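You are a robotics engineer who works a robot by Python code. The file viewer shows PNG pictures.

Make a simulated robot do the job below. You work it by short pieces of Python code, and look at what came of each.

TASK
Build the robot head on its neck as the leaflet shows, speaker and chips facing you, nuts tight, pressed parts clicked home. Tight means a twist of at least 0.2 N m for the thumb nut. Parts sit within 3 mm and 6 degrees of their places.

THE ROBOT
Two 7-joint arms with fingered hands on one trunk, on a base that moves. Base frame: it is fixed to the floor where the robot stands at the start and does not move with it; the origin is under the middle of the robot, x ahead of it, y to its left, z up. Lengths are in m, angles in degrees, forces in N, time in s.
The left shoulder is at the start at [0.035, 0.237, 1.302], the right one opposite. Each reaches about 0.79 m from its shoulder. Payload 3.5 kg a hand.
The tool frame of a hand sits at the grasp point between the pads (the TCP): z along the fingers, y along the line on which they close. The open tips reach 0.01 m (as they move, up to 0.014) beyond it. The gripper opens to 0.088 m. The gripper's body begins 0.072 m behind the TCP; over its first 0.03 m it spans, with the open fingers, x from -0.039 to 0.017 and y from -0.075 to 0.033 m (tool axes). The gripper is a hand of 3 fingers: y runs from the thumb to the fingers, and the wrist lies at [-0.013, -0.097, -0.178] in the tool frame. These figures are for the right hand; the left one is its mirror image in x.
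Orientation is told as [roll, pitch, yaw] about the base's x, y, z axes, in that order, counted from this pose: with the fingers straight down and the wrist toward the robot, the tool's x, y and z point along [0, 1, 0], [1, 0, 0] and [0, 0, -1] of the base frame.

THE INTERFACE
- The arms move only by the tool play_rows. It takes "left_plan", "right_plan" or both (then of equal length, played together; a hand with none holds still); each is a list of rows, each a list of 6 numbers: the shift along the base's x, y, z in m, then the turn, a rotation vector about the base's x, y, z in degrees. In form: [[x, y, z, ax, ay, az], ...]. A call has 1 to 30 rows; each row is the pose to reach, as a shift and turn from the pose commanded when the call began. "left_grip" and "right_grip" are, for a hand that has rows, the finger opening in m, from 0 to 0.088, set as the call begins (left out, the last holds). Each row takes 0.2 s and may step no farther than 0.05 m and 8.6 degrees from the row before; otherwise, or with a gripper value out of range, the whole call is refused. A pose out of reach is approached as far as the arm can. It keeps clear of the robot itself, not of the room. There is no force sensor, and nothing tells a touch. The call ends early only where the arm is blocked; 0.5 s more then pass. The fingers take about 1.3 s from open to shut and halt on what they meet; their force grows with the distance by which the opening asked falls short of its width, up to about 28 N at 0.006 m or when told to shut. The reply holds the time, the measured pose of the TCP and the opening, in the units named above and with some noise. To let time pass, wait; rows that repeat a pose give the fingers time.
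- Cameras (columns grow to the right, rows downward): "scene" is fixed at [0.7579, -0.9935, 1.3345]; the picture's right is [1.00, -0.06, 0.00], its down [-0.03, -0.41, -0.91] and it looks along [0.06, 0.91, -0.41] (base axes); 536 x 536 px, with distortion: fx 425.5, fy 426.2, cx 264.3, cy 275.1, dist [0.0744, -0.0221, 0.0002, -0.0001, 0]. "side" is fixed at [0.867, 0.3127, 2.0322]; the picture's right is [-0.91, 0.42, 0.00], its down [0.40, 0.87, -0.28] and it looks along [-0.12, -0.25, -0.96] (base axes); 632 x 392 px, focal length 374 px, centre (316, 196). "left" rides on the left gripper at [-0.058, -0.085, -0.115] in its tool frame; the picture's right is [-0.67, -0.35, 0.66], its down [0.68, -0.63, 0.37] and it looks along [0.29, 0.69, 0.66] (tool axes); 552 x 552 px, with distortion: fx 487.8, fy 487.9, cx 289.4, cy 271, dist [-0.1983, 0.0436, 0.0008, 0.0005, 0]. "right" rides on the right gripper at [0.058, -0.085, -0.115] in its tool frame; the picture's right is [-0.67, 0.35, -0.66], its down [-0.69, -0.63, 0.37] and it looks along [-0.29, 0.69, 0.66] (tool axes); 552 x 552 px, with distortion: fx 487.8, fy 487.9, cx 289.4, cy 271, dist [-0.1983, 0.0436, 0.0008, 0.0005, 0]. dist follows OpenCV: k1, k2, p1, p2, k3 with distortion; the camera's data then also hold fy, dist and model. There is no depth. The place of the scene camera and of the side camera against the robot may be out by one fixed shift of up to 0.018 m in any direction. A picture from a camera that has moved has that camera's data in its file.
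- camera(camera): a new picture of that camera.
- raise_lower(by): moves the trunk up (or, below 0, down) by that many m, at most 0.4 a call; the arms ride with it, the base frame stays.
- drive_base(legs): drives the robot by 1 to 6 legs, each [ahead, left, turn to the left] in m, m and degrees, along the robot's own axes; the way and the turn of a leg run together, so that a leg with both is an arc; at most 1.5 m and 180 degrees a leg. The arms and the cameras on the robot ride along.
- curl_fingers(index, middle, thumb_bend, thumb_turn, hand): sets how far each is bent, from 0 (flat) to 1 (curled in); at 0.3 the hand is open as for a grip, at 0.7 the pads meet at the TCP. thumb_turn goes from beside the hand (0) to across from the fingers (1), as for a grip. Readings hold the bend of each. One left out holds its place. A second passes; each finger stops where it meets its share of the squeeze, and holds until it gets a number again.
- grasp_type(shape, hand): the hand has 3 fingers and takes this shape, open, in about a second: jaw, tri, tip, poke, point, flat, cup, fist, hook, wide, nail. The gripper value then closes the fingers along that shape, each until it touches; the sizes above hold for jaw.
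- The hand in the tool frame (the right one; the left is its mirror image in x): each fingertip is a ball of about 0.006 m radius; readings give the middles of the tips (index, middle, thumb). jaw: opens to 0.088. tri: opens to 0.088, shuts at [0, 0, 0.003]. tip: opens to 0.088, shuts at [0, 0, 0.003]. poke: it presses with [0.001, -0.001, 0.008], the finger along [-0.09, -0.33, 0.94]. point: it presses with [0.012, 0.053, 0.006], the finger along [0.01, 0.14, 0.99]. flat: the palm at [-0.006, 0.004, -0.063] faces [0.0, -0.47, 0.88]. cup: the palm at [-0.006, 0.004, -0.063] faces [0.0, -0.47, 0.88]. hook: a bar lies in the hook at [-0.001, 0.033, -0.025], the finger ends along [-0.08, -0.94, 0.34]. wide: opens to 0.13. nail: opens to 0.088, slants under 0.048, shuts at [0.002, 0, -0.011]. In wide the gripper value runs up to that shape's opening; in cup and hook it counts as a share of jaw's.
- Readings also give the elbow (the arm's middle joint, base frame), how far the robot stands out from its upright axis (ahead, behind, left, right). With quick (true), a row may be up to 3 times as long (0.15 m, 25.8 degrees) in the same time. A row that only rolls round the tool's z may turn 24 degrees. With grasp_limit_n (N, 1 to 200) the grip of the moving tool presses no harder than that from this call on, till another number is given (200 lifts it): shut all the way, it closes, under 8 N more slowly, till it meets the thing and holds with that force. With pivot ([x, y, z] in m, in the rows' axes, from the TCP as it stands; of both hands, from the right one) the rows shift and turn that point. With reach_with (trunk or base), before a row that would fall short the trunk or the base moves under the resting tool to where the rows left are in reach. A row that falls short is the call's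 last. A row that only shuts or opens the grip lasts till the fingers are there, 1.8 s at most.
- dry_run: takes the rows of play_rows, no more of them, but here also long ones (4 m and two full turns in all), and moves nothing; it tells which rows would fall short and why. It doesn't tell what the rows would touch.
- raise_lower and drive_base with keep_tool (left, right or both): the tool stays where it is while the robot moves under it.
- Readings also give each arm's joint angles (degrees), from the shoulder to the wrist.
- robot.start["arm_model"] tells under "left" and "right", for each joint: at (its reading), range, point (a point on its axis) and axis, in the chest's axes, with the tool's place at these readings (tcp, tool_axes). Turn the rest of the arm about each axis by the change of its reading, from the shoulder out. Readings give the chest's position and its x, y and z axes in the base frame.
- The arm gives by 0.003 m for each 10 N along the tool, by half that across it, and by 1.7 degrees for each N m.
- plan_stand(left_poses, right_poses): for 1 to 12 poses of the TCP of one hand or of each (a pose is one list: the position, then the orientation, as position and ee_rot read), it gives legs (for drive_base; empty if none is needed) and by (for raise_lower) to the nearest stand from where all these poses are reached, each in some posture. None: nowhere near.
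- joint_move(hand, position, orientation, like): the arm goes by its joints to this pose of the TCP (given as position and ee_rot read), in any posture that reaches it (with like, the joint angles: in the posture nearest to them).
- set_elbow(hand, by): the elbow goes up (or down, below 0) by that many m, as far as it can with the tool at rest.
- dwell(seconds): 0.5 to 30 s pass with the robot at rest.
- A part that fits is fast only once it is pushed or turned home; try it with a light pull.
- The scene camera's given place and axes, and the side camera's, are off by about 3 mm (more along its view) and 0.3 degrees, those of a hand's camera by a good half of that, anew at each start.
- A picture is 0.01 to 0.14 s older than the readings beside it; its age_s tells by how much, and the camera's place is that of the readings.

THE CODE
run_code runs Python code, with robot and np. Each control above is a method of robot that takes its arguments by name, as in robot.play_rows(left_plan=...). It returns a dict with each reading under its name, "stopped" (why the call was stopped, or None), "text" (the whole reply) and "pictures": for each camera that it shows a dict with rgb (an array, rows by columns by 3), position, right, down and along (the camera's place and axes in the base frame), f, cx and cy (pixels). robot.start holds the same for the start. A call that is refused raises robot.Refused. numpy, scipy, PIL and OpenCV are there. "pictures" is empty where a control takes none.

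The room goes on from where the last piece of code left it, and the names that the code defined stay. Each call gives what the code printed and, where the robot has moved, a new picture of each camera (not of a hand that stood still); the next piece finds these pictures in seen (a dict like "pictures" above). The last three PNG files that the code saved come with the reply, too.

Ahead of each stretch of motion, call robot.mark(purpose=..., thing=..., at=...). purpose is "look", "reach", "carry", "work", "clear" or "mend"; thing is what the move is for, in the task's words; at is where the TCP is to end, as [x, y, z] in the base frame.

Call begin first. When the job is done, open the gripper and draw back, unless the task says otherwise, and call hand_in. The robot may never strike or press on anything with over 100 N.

Request:
begin()

```text
The code runs in /workdir/runs/start0.
time: 0.0
left_position: [0.457, 0.1859, 1.1634]
left_ee_rot: [0.0, 0.2, 0.0]
left_opening: 0.0879
left_shape: jaw
left_bend: [0.3, 0.3, 0.3, 0.97]
left_fingertips: [[-0.0053, 0.0491, 0.002], [0.0087, 0.0502, 0.0027], [-0.0005, -0.0498, 0.0015]]
left_joint angles: [64.5, 63.8, -47.5, 123.9, 92.1, -108.2, 103.3]
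left_elbow: [0.2438, 0.4561, 1.281]
right_position: [0.4149, -0.2115, 1.0902]
right_ee_rot: [0.0, 0.1, 0.1]
right_opening: 0.0876
right_shape: jaw
right_bend: [0.3, 0.3, 0.3, 0.97]
right_fingertips: [[0.0046, 0.0495, 0.002], [-0.0089, 0.0493, 0.0042], [0.001, -0.0492, 0.0002]]
right_joint angles: [25.3, -4.6, 7.2, 131.8, 62.9, -158.9, 65.1]
right_elbow: [0.1652, -0.2081, 1.0257]
trunk travel left (down, up): [-0.366, 0.089]
robot x, y, heading: [0.0036, -0.0009, 0.0]
stands out: [0.52, 0.23, 0.524, 0.304]
chest position: [-0.0204, -0.0001, 1.2909]
chest axes: [[0.9997, 0.0, -0.0245], [0.0, 1.0, -0.0006], [0.0245, 0.0006, 0.9997]]
at 0 s; pictures: scene, right, left, side
```

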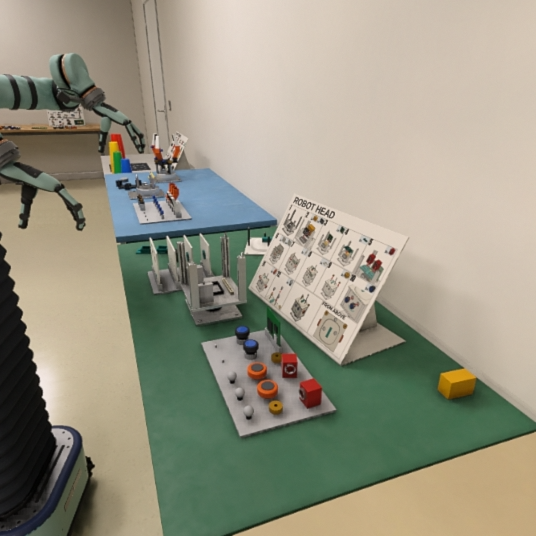

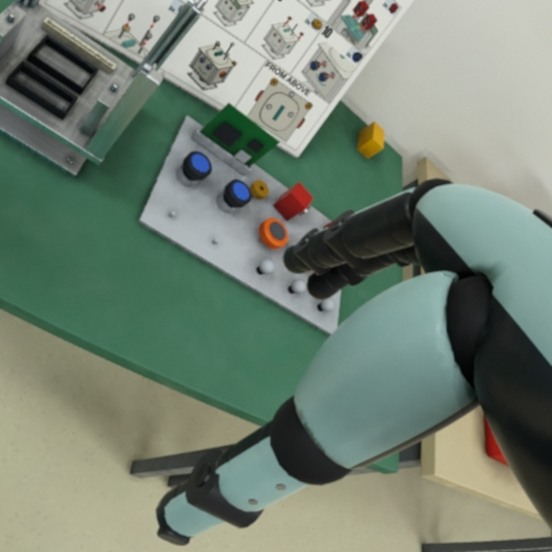

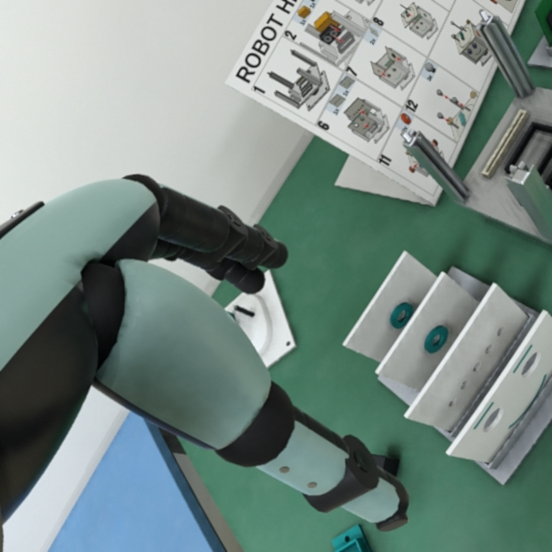

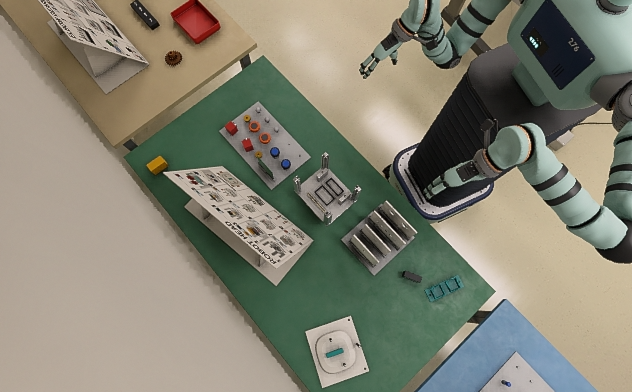

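```python
import os, json
from PIL import Image
print(os.getcwd(), os.listdir('.'))
print(robot.start.keys())
print(robot.start['text'])
P=robot.start['pictures']
for k,v in P.items():
    print(k,{a:(b if a!='rgb' else b.shape) for a,b in v.items()})
print(robot.start['arm_model'])
def up(img,box,s,name):
    im=Image.fromarray(img).crop(box)
    im=im.resize((int(im.width*s),int(im.height*s)),Image.LANCZOS); im.save(name)
up(P['scene']['rgb'],(230,180,430,380),5,'a.png')
up(P['right']['rgb'],(0,0,400,200),3.5,'b.png')
up(P['left']['rgb'],(220,0,552,240),4,'c.png')
```

```text
/workdir/runs/start0 ['now.json', '.link', '.new', '.mark', '.shown', 'printed.txt', 'pics']
dict_keys(['stopped', 'text', 'time', 'left_position', 'left_ee_rot', 'left_opening', 'left_shape', 'left_bend', 'left_fingertips', 'left_joint angles', 'left_elbow', 'right_position', 'right_ee_rot', 'right_opening', 'right_shape', 'right_bend', 'right_fingertips', 'right_joint angles', 'right_elbow', 'trunk travel left (down, up)', 'robot x, y, heading', 'stands out', 'chest position', 'chest axes', 'pictures', 'arm_model'])
time: 0.0
left_position: [0.457, 0.1859, 1.1634]
left_ee_rot: [0.0, 0.2, 0.0]
left_opening: 0.0879
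left_shape: jaw
left_bend: [0.3, 0.3, 0.3, 0.97]
left_fingertips: [[-0.0053, 0.0491, 0.002], [0.0087, 0.0502, 0.0027], [-0.0005, -0.0498, 0.0015]]
left_joint angles: [64.5, 63.8, -47.5, 123.9, 92.1, -108.2, 103.3]
left_elbow: [0.2438, 0.4561, 1.281]
right_position: [0.4149, -0.2115, 1.0902]
right_ee_rot: [0.0, 0.1, 0.1]
right_opening: 0.0876
right_shape: jaw
right_bend: [0.3, 0.3, 0.3, 0.97]
right_fingertips: [[0.0046, 0.0495, 0.002], [-0.0089, 0.0493, 0.0042], [0.001, -0.0492, 0.0002]]
right_joint angles: [25.3, -4.6, 7.2, 131.8, 62.9, -158.9, 65.1]
right_elbow: [0.1652, -0.2081, 1.0257]
trunk travel left (down, up): [-0.366, 0.089]
robot x, y, heading: [0.0036, -0.0009, 0.0]
stands out: [0.52, 0.23, 0.524, 0.304]
chest position: [-0.0204, -0.0001, 1.2909]
chest axes: [[0.9997, 0.0, -0.0245], [0.0, 1.0, -0.0006], [0.0245, 0.0006, 0.9997]]
scene {'position': array([ 0.7579, -0.9935,  1.3345]), 'right': array([ 0.9981, -0.0624,  0.    ]), 'down': array([-0.0258, -0.4135, -0.9101]), 'along': array([ 0.0567,  0.9083, -0.4143]), 'f': 425.5, 'cx': 264.3, 'cy': 275.1, 'fy': 426.2, 'dist': array([ 0.0744, -0.0221,  0.0002, -0.0001,  0.    ]), 'model': 'radial', 'age_s': 0.069, 'rgb': (536, 536, 3)}
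right {'position': array([ 0.3327, -0.1542,  1.2065]), 'right': array([ 0.3501, -0.6684,  0.6561]), 'down': array([-0.6289, -0.6869, -0.3642]), 'along': array([ 0.6942, -0.2851, -0.6609]), 'f': 487.8, 'cx': 289.4, 'cy': 271.0, 'fy': 487.9, 'dist': array([-0.1983,  0.0436,  0.0008,  0.0005,  0.    ]), 'model': 'radial', 'age_s': 0.046, 'rgb': (552, 552, 3)}
left {'position': array([0.371 , 0.128 , 1.2783]), 'right': array([-0.3497, -0.6699, -0.6549]), 'down': array([-0.6302,  0.6855, -0.3647]), 'along': array([ 0.6932,  0.2851, -0.6619]), 'f': 487.8, 'cx': 289.4, 'cy': 271.0, 'fy': 487.9, 'dist': array([-0.1983,  0.0436,  0.0008,  0.0005,  0.    ]), 'model': 'radial', 'age_s': 0.053, 'rgb': (552, 552, 3)}
side {'position': array([0.867 , 0.3127, 2.0322]), 'right': array([-0.9072,  0.4208,  0.    ]), 'down': array([ 0.4045,  0.872 , -0.2756]), 'along': array([-0.116 , -0.25  , -0.9613]), 'f': 374.1, 'cx': 316.0, 'cy': 196.0, 'age_s': 0.075, 'rgb': (392, 632, 3)}
{'left': {'at': [64.53, 63.8, -47.52, 123.93, 92.1, -108.24, 103.28], 'range': [[-66.0, 170.0], [-23.0, 147.0], [-147.0, 147.0], [2.0, 144.0], [-164.0, 164.0], [-164.0, 164.0], [-172.0, 172.0]], 'point': [[0.0374, 0.1722, 0.0013], [0.0554, 0.2362, 0.0122], [0.1114, 0.3068, 0.0062], [0.2645, 0.4544, -0.0015], [0.3189, 0.3783, 0.02], [0.3764, 0.1974, 0.0616], [0.4106, 0.1974, 0.0185]], 'axis': [[0.0006, -0.9552, -0.2961], [0.4283, -0.2673, 0.8632], [-0.6203, -0.7816, 0.0658], [0.1278, -0.1835, -0.9747], [-0.2958, 0.9309, -0.2141], [-0.9712, 0.1982, -0.1322], [-0.6218, -0.0008, 0.7832]], 'slides': [False, False, False, False, False, False, False], 'tcp': [0.4778, 0.1848, -0.1137], 'tool_axes': [[-0.0007, 1.0, 0.0005], [0.9997, 0.0007, 0.0252], [0.0252, 0.0005, -0.9997]]}, 'right': {'at': [25.27, -4.63, 7.17, 131.77, 62.88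, -158.89, 65.09], 'range': [[-66.0, 170.0], [-23.0, 147.0], [-147.0, 147.0], [2.0, 144.0], [-164.0, 164.0], [-164.0, 164.0], [-172.0, 172.0]], 'point': [[0.0374, -0.1738, 0.001], [0.0459, -0.2406, 0.0028], [0.0819, -0.2309, -0.0795], [0.1922, -0.2082, -0.2599], [0.2567, -0.2123, -0.189], [0.338, -0.226, -0.013], [0.3722, -0.2259, -0.056]], 'axis': [[-0.0006, -0.9555, 0.2949], [-0.9035, -0.1259, -0.4096], [0.3981, 0.1075, -0.911], [0.0447, -0.9942, -0.0978], [0.4183, -0.0703, 0.9056], [0.9261, -0.3648, 0.0962], [0.6217, 0.0005, -0.7833]], 'slides': [False, False, False, False, False, False, False], 'tcp': [0.4393, -0.2132, -0.1883], 'tool_axes': [[0.0, 1.0, 0.0006], [0.9997, 0.0, 0.0251], [0.0251, 0.0006, -0.9997]]}}
at 0 s; pictures: a.png, b.png, c.png
```

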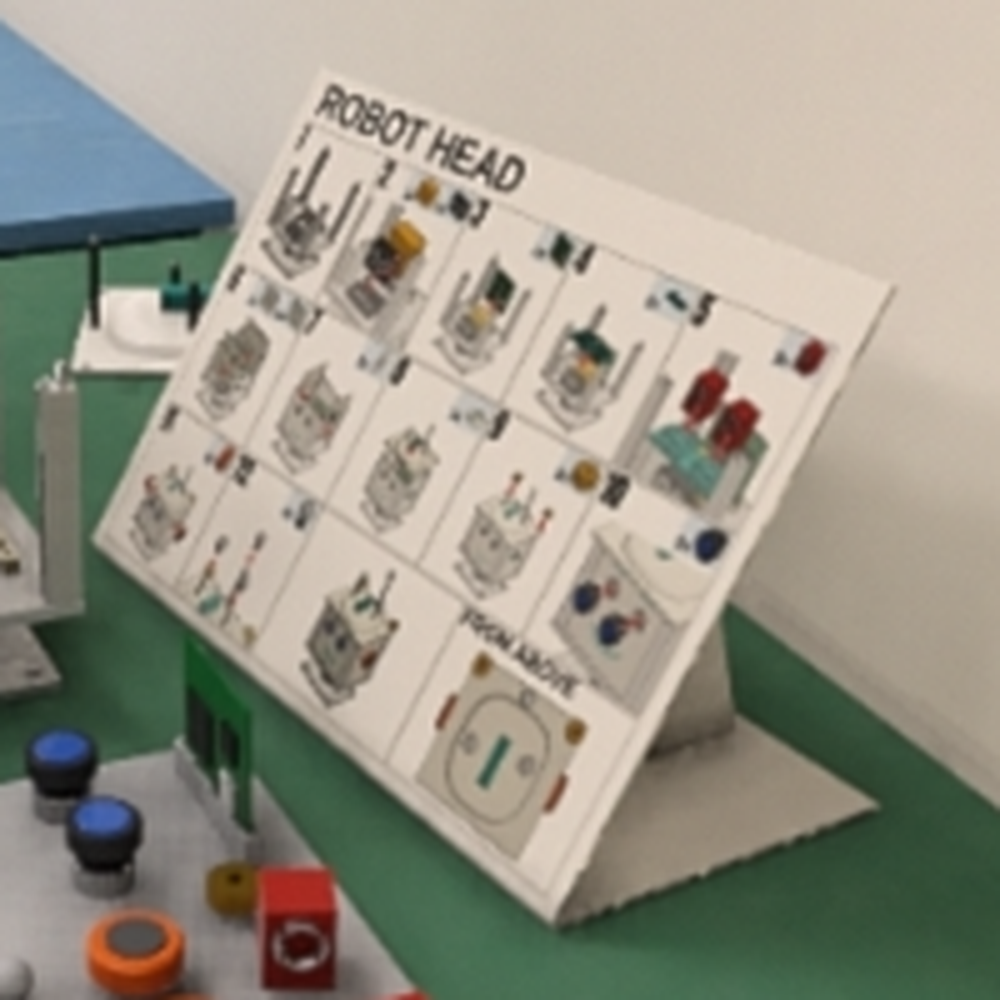

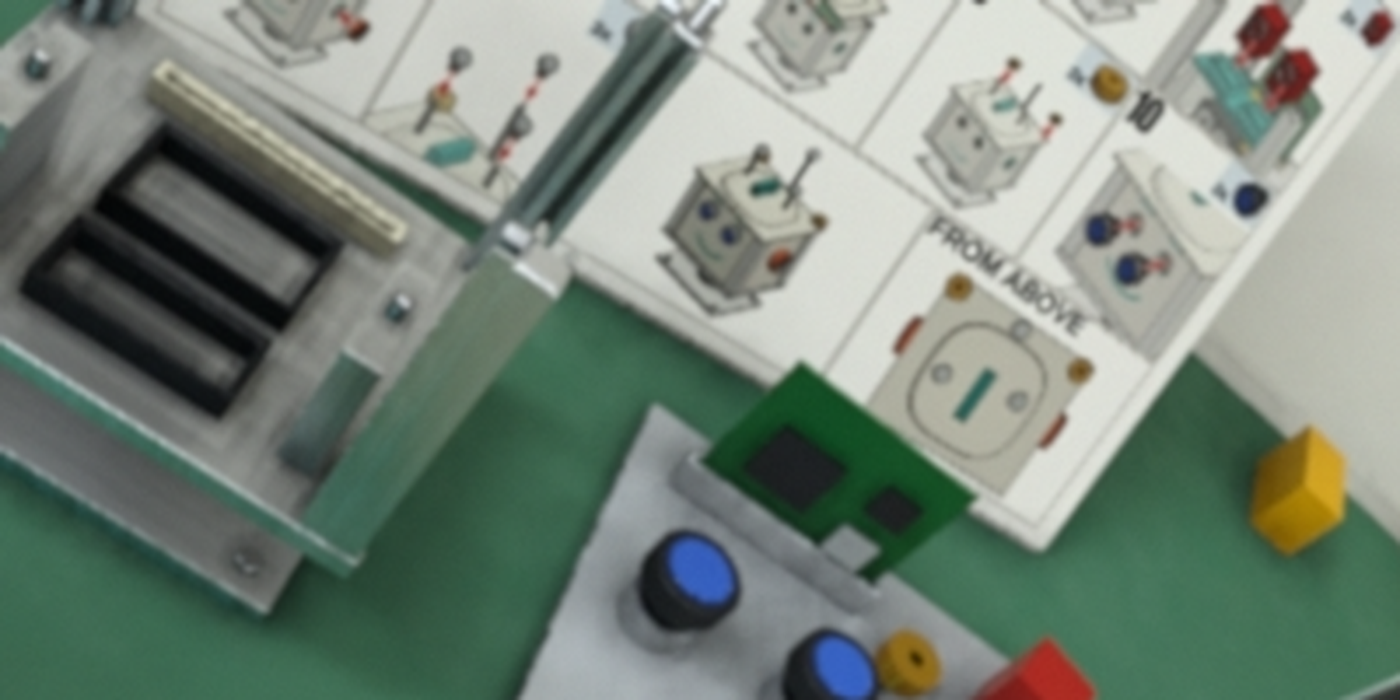

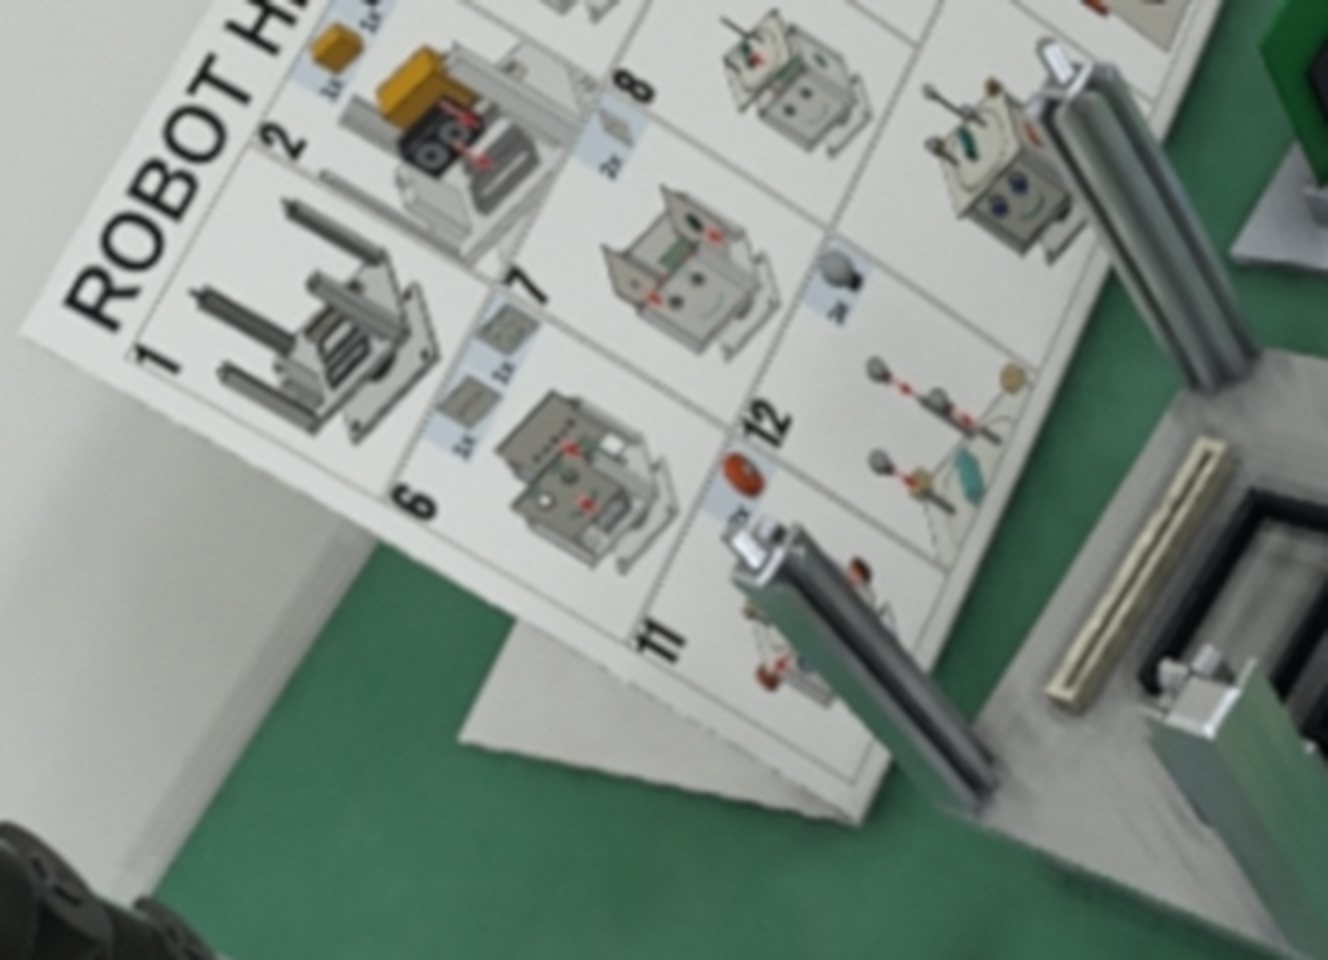

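```python
import cv2, time
from scipy.spatial.transform import Rotation as Rot
np.set_printoptions(precision=4,suppress=True,linewidth=150)
def cam(name,n=1):
    acc=None
    for i in range(n):
        r=robot.camera(camera=name)
        p=r['pictures'][name]
        acc=p['rgb'].astype(np.float32) if acc is None else acc+p['rgb']
    p=dict(p); p['rgb']=np.clip(acc/n+0.5,0,255).astype(np.uint8); p['f32']=acc/n
    p['read']={k:v for k,v in r.items() if k not in('pictures','text')}
    return p
def KD(p):
    K=np.array([[p['f'],0,p['cx']],[0,p.get('fy',p['f']),p['cy']],[0,0,1.]])
    D=np.array(p.get('dist',np.zeros(5)),float)
    return K,D
def RC(p):
    R=np.array([p['right'],p['down'],p['along']],float)
    U,S,Vt=np.linalg.svd(R); return U@Vt
def proj(p,X):
    X=np.atleast_2d(np.array(X,float)); K,D=KD(p)
    c=(X-p['position'])@RC(p).T
    x=c[:,0]/c[:,2]; y=c[:,1]/c[:,2]; r2=x*x+y*y
    k=1+D[0]*r2+D[1]*r2*r2+D[4]*r2**3
    xd=x*k+2*D[2]*x*y+D[3]*(r2+2*x*x); yd=y*k+D[2]*(r2+2*y*y)+2*D[3]*x*y
    return np.stack([K[0,0]*xd+K[0,2],K[1,1]*yd+K[1,2]],1)
def ray(p,uv):
    K,D=KD(p)
    n=cv2.undistortPointsIter(np.array(uv,float).reshape(-1,1,2),K,D,None,None,(3,50,1e-10)).reshape(-1,2)
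    d=np.c_[n,np.ones(len(n))]@RC(p)
    return d/np.linalg.norm(d,axis=1,keepdims=True)
def onz(p,uv,z):
    d=ray(p,uv); t=(z-p['position'][2])/d[:,2]
    return p['position']+d*t[:,None]
def tri(*obs):
    A=np.zeros((3,3)); b=np.zeros(3)
    for p,uv in obs:
        d=ray(p,uv)[0]; M=np.eye(3)-np.outer(d,d); A+=M; b+=M@p['position']
    X=np.linalg.solve(A,b)
    return X,[np.round(proj(p,X)[0]-np.array(uv),1).tolist() for p,uv in obs]
def zoom(p,box,s,name,grid=10,pts=None,gamma=1.0):
    img=p['rgb'] if isinstance(p,dict) else p
    x0,y0,x1,y1=box
    W,H=int((x1-x0)*s),int((y1-y0)*s)
    M=np.array([[s,0,-x0*s],[0,s,-y0*s]],float)
    im=cv2.warpAffine(img,M,(W,H),flags=cv2.INTER_CUBIC)
    if gamma!=1: im=(255*(im/255.)**gamma).astype(np.uint8)
    im=np.ascontiguousarray(im)
    if grid:
        for x in range(int(np.ceil(x0/grid))*grid,int(x1),grid):
            X=int((x-x0)*s); cv2.line(im,(X,0),(X,8),(255,255,0),1); cv2.putText(im,str(x),(X-12,20),0,0.38,(255,0,0),1,cv2.LINE_AA)
        for y in range(int(np.ceil(y0/grid))*grid,int(y1),grid):
            Y=int((y-y0)*s); cv2.line(im,(0,Y),(8,Y),(255,255,0),1); cv2.putText(im,str(y),(10,Y+4),0,0.38,(255,0,0),1,cv2.LINE_AA)
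    if pts is not None:
        for q in np.atleast_2d(pts):
            X,Y=int(round((q[0]-x0)*s)),int(round((q[1]-y0)*s))
            cv2.drawMarker(im,(X,Y),(255,0,255),cv2.MARKER_CROSS,9,1)
    if name: Image.fromarray(im).save(name)
    return im
t0=time.time()
S0={k:cam(k,8) for k in ['scene','side','left','right']}
print(time.time()-t0, S0['right']['read']['time'])
zoom(S0['side'],(200,90,370,240),7,'a.png')
zoom(S0['side'],(290,190,490,392),6,'b.png')
zoom(S0['scene'],(125,215,345,445),5,'c.png')
```

```text
Traceback (most recent call last):
  File "code2", line 63, in <module>
    print(time.time()-t0, S0['right']['read']['time'])
                          ~~~~~~~~~~~~~~~~~~~^^^^^^^^
KeyError: 'time'
at 0 s; pictures: none, as the robot has not moved
```

```python
print(time.time()-t0, S0['right']['read'])
zoom(S0['side'],(200,90,370,240),7,'a.png')
zoom(S0['side'],(290,190,490,392),6,'b.png')
zoom(S0['scene'],(125,215,345,445),5,'c.png')
```

```text
29.180102348327637 {'stopped': None, 'taken': ''}
at 0 s; pictures: a.png, b.png, c.png
```

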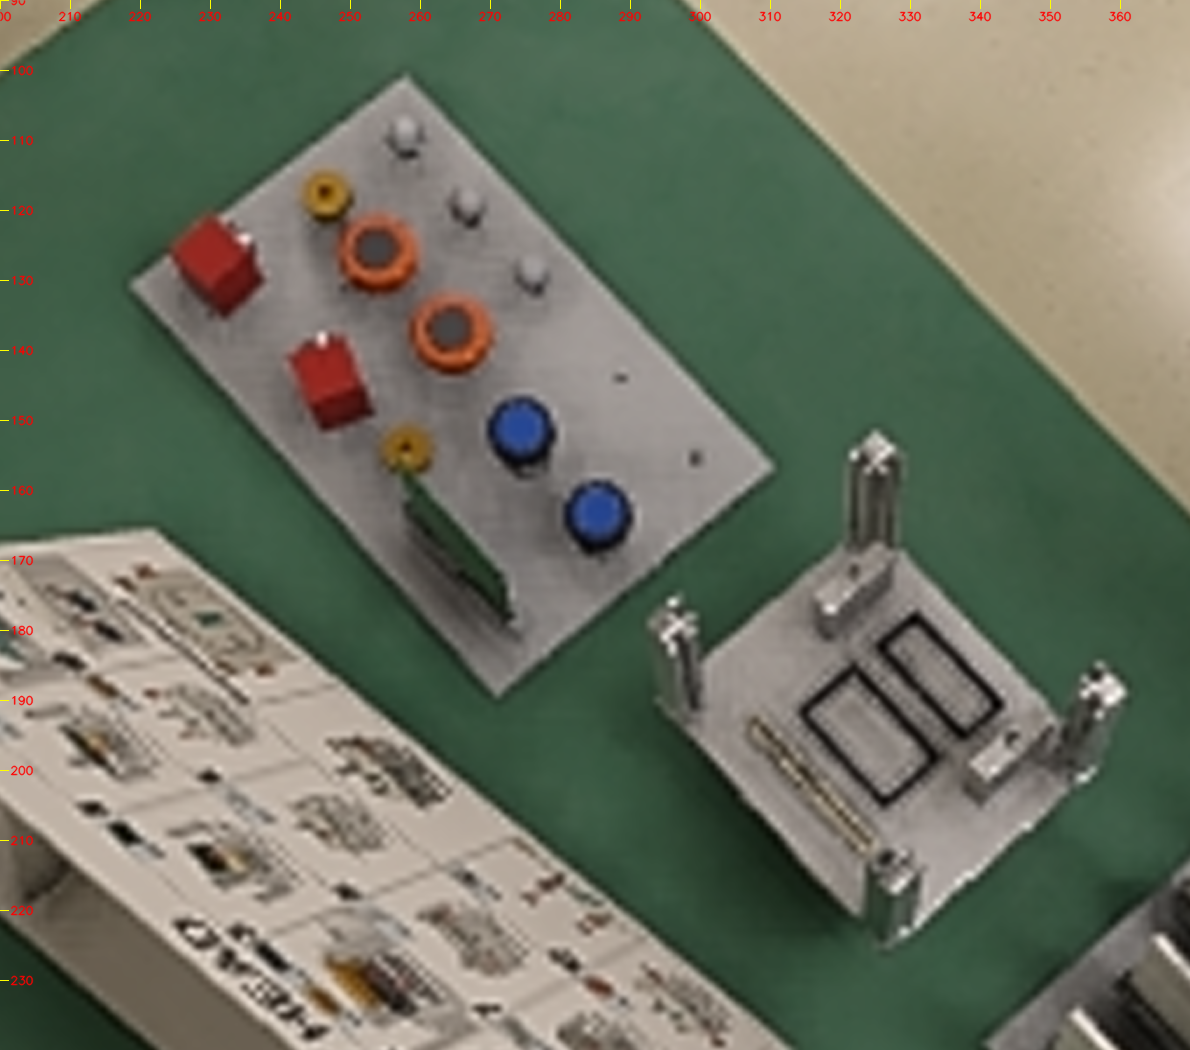

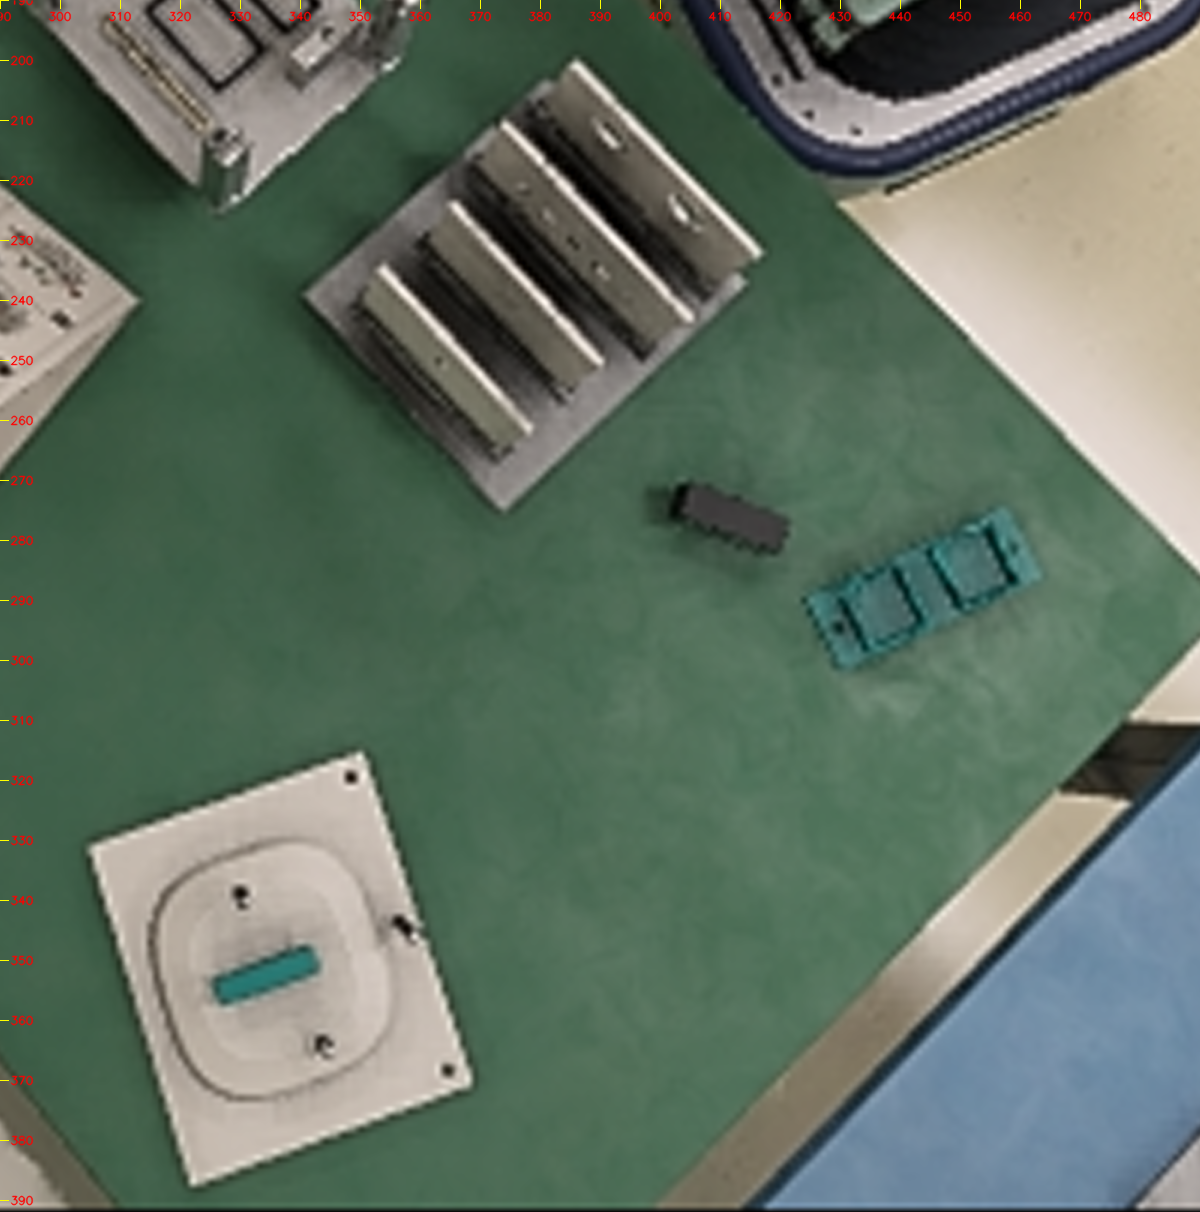

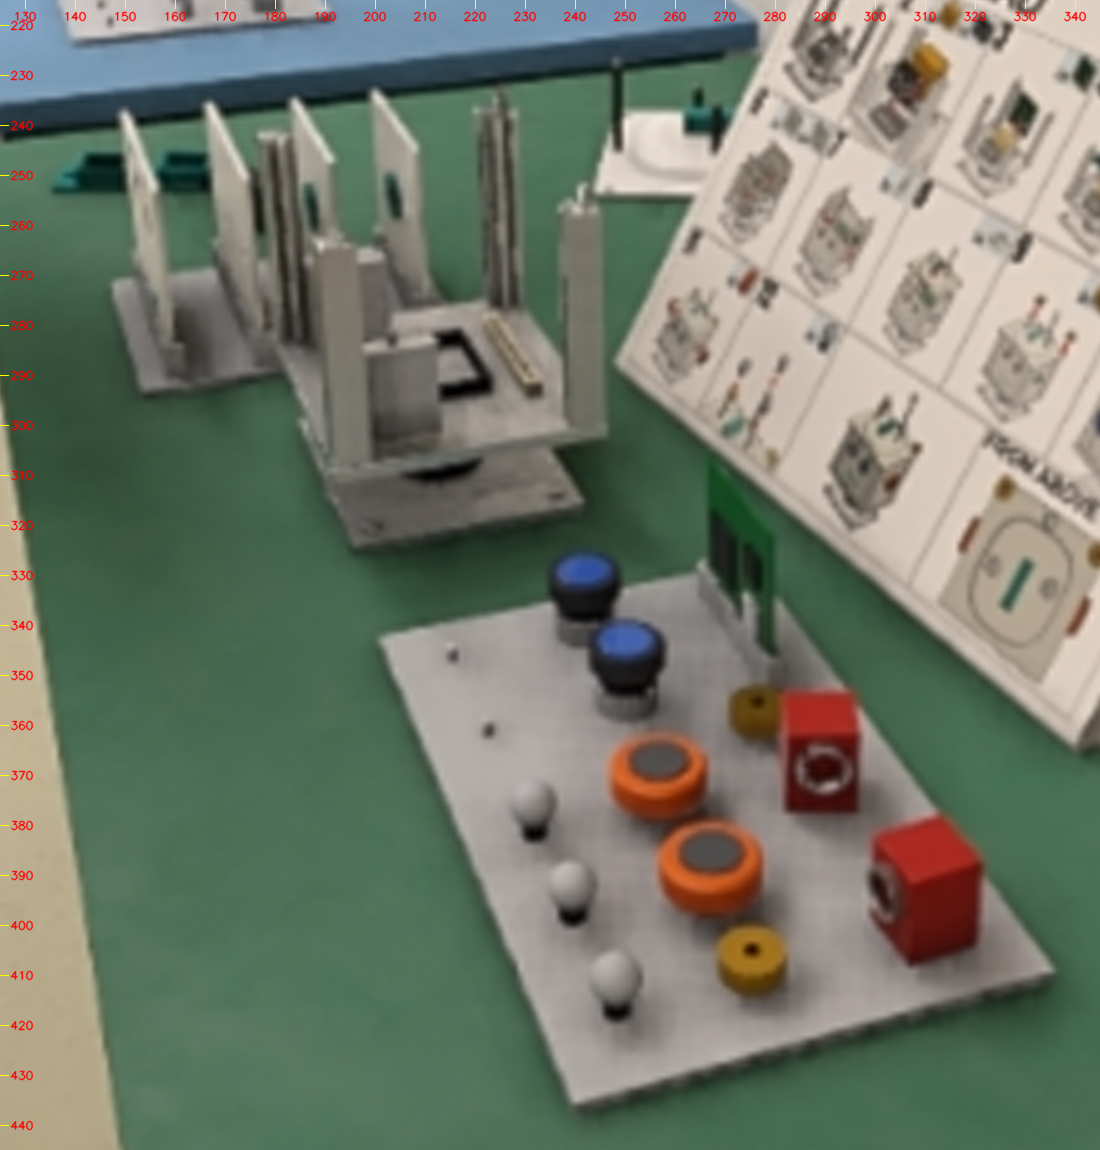

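```python
zoom(S0['right'],(120,90,400,350),4.5,'a.png')
zoom(S0['right'],(0,0,230,190),5.5,'b.png')
zoom(S0['left'],(320,0,552,552),2.6,'c.png',grid=20)
sc,sd,L,R=S0['scene'],S0['side'],S0['left'],S0['right']
print(tri((sd,(258,100.5)),(sc,(240,436.5))))
print(tri((sd,(218,130.5)),(sc,(336,409.5))))
print(tri((sd,(311,156.5)),(sc,(201,342.5))))
print(tri((sd,(311,156.5)),(sc,(201,342.5)),(R,(140,219))))
print(tri((sd,(271,189.5)),(R,(187,115))))
```

```text
(array([ 0.7539, -0.4413,  0.7831]), [[0.7, -0.3], [1.7, 0.1]])
(array([ 0.9321, -0.3876,  0.7838]), [[1.2, -0.2], [2.4, -0.1]])
(array([ 0.6673, -0.1531,  0.7841]), [[0.8, -0.4], [1.5, 0.1]])
(array([ 0.6671, -0.1538,  0.7839]), [[0.8, -0.6], [1.4, 0.4], [-0.3, -0.9]])
(array([ 0.8487, -0.1005,  0.7799]), [[0.0, 0.1], [0.2, 0.1]])
at 0 s; pictures: a.png, b.png, c.png
```

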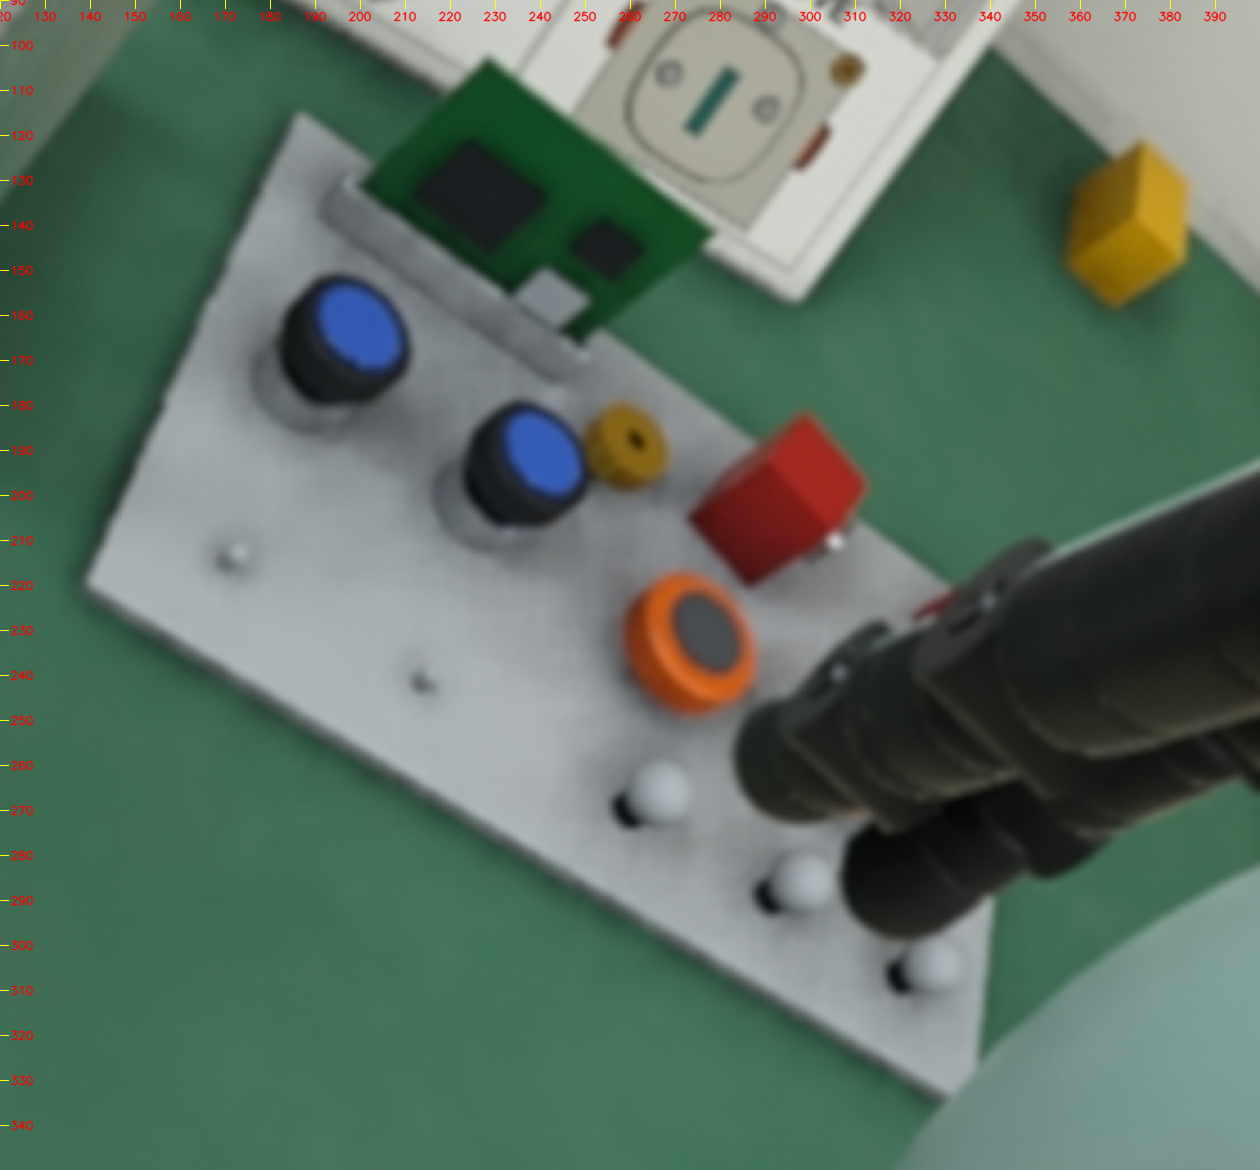

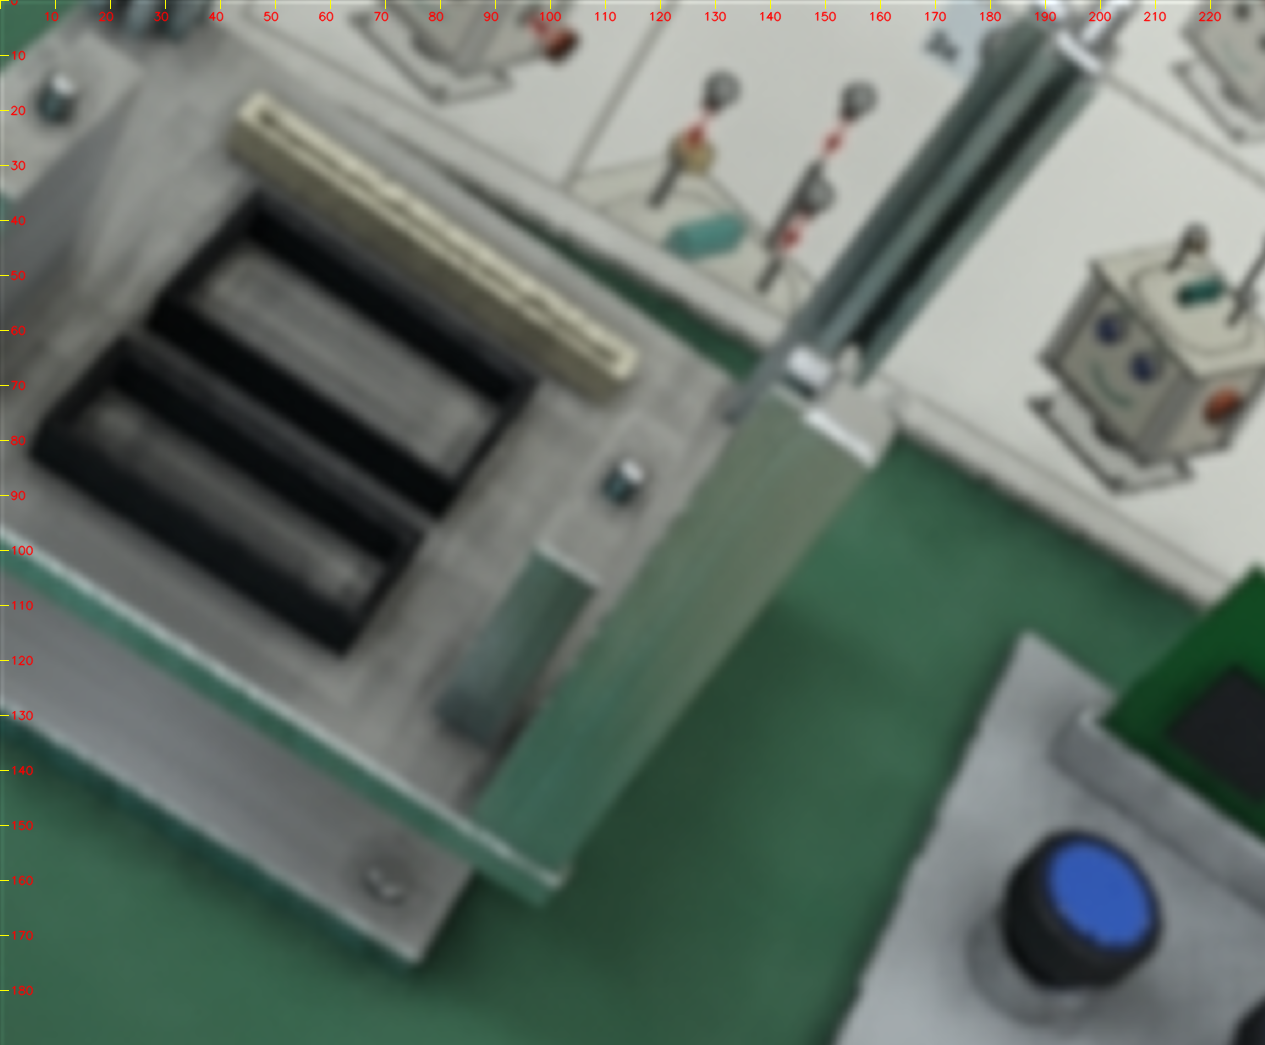

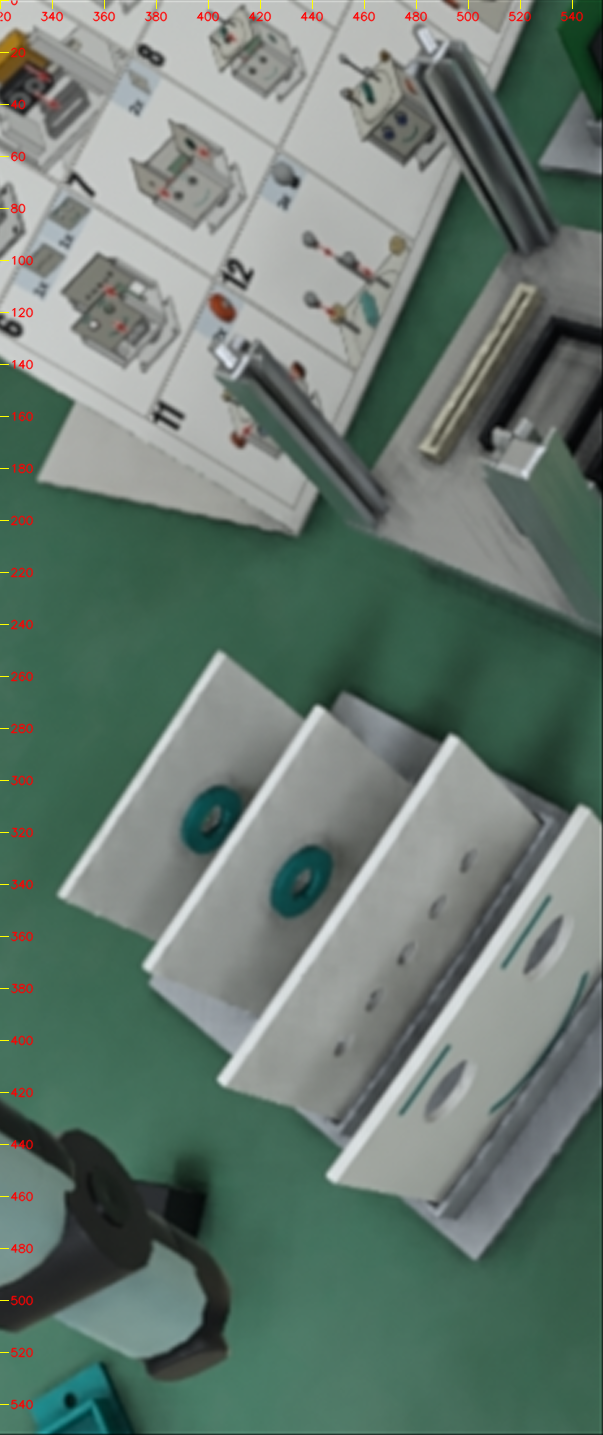

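```python
c_bl,e=tri((sd,(313.5,240)),(sc,(248,287.5)),(L,(435,206)));print(c_bl,e)
c_br,e=tri((sd,(222.5,165.5)),(sc,(341.5,365.5)),(R,(297,157)));print(c_br,e)
c_tl,e=tri((sc,(294.5,193.5)),(L,(225,83)));print(c_tl,e,proj(sd,c_tl))
c_tr=c_tl+c_br-c_bl; print(c_tr,proj(sc,c_tr))
ex=c_br-c_bl; ey=c_bl-c_tl; print(np.linalg.norm(ex),np.linalg.norm(ey),np.degrees(np.arctan2(ex[1],ex[0])))
def planeview(p,o,ex,ey,W,H):
    u,v=np.meshgrid((np.arange(W)+.5)/W,(np.arange(H)+.5)/H)
    X=o+u.reshape(-1,1)*ex+v.reshape(-1,1)*ey
    q=proj(p,X).reshape(H,W,2).astype(np.float32)
    c=(X-p['position'])@RC(p).T
    bad=((c[:,2]<=0)|(np.hypot(c[:,0],c[:,1])>1.25*np.abs(c[:,2]))).reshape(H,W)
    q[bad]=-10
    return cv2.remap(p['rgb'],q[...,0],q[...,1],cv2.INTER_CUBIC)
Image.fromarray(planeview(L,c_tl,ex,ey,1600,1100)).save('a.png')
Image.fromarray(planeview(R,c_tl,ex,ey,1600,1100)).save('b.png')
Image.fromarray(planeview(sc,c_tl,ex,ey,1600,1100)).save('c.png')
```

```text
[0.7833 0.1227 0.7844] [[1.3, -1.0], [1.2, 0.8], [-2.7, -0.1]]
[ 0.9699 -0.2547  0.782 ] [[0.2, -0.0], [0.4, -0.2], [-0.1, 0.3]]
[0.9161 0.1848 1.0451] [[-0.1, 0.4], [-0.8, -0.5]] [[278.2355 265.1867]]
[ 1.1027 -0.1926  1.0427] [[409.7602 238.1814]]
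0.42094750714981144 0.2991279410556158 -63.695660815501675
at 0 s; pictures: a.png, b.png, c.png
```

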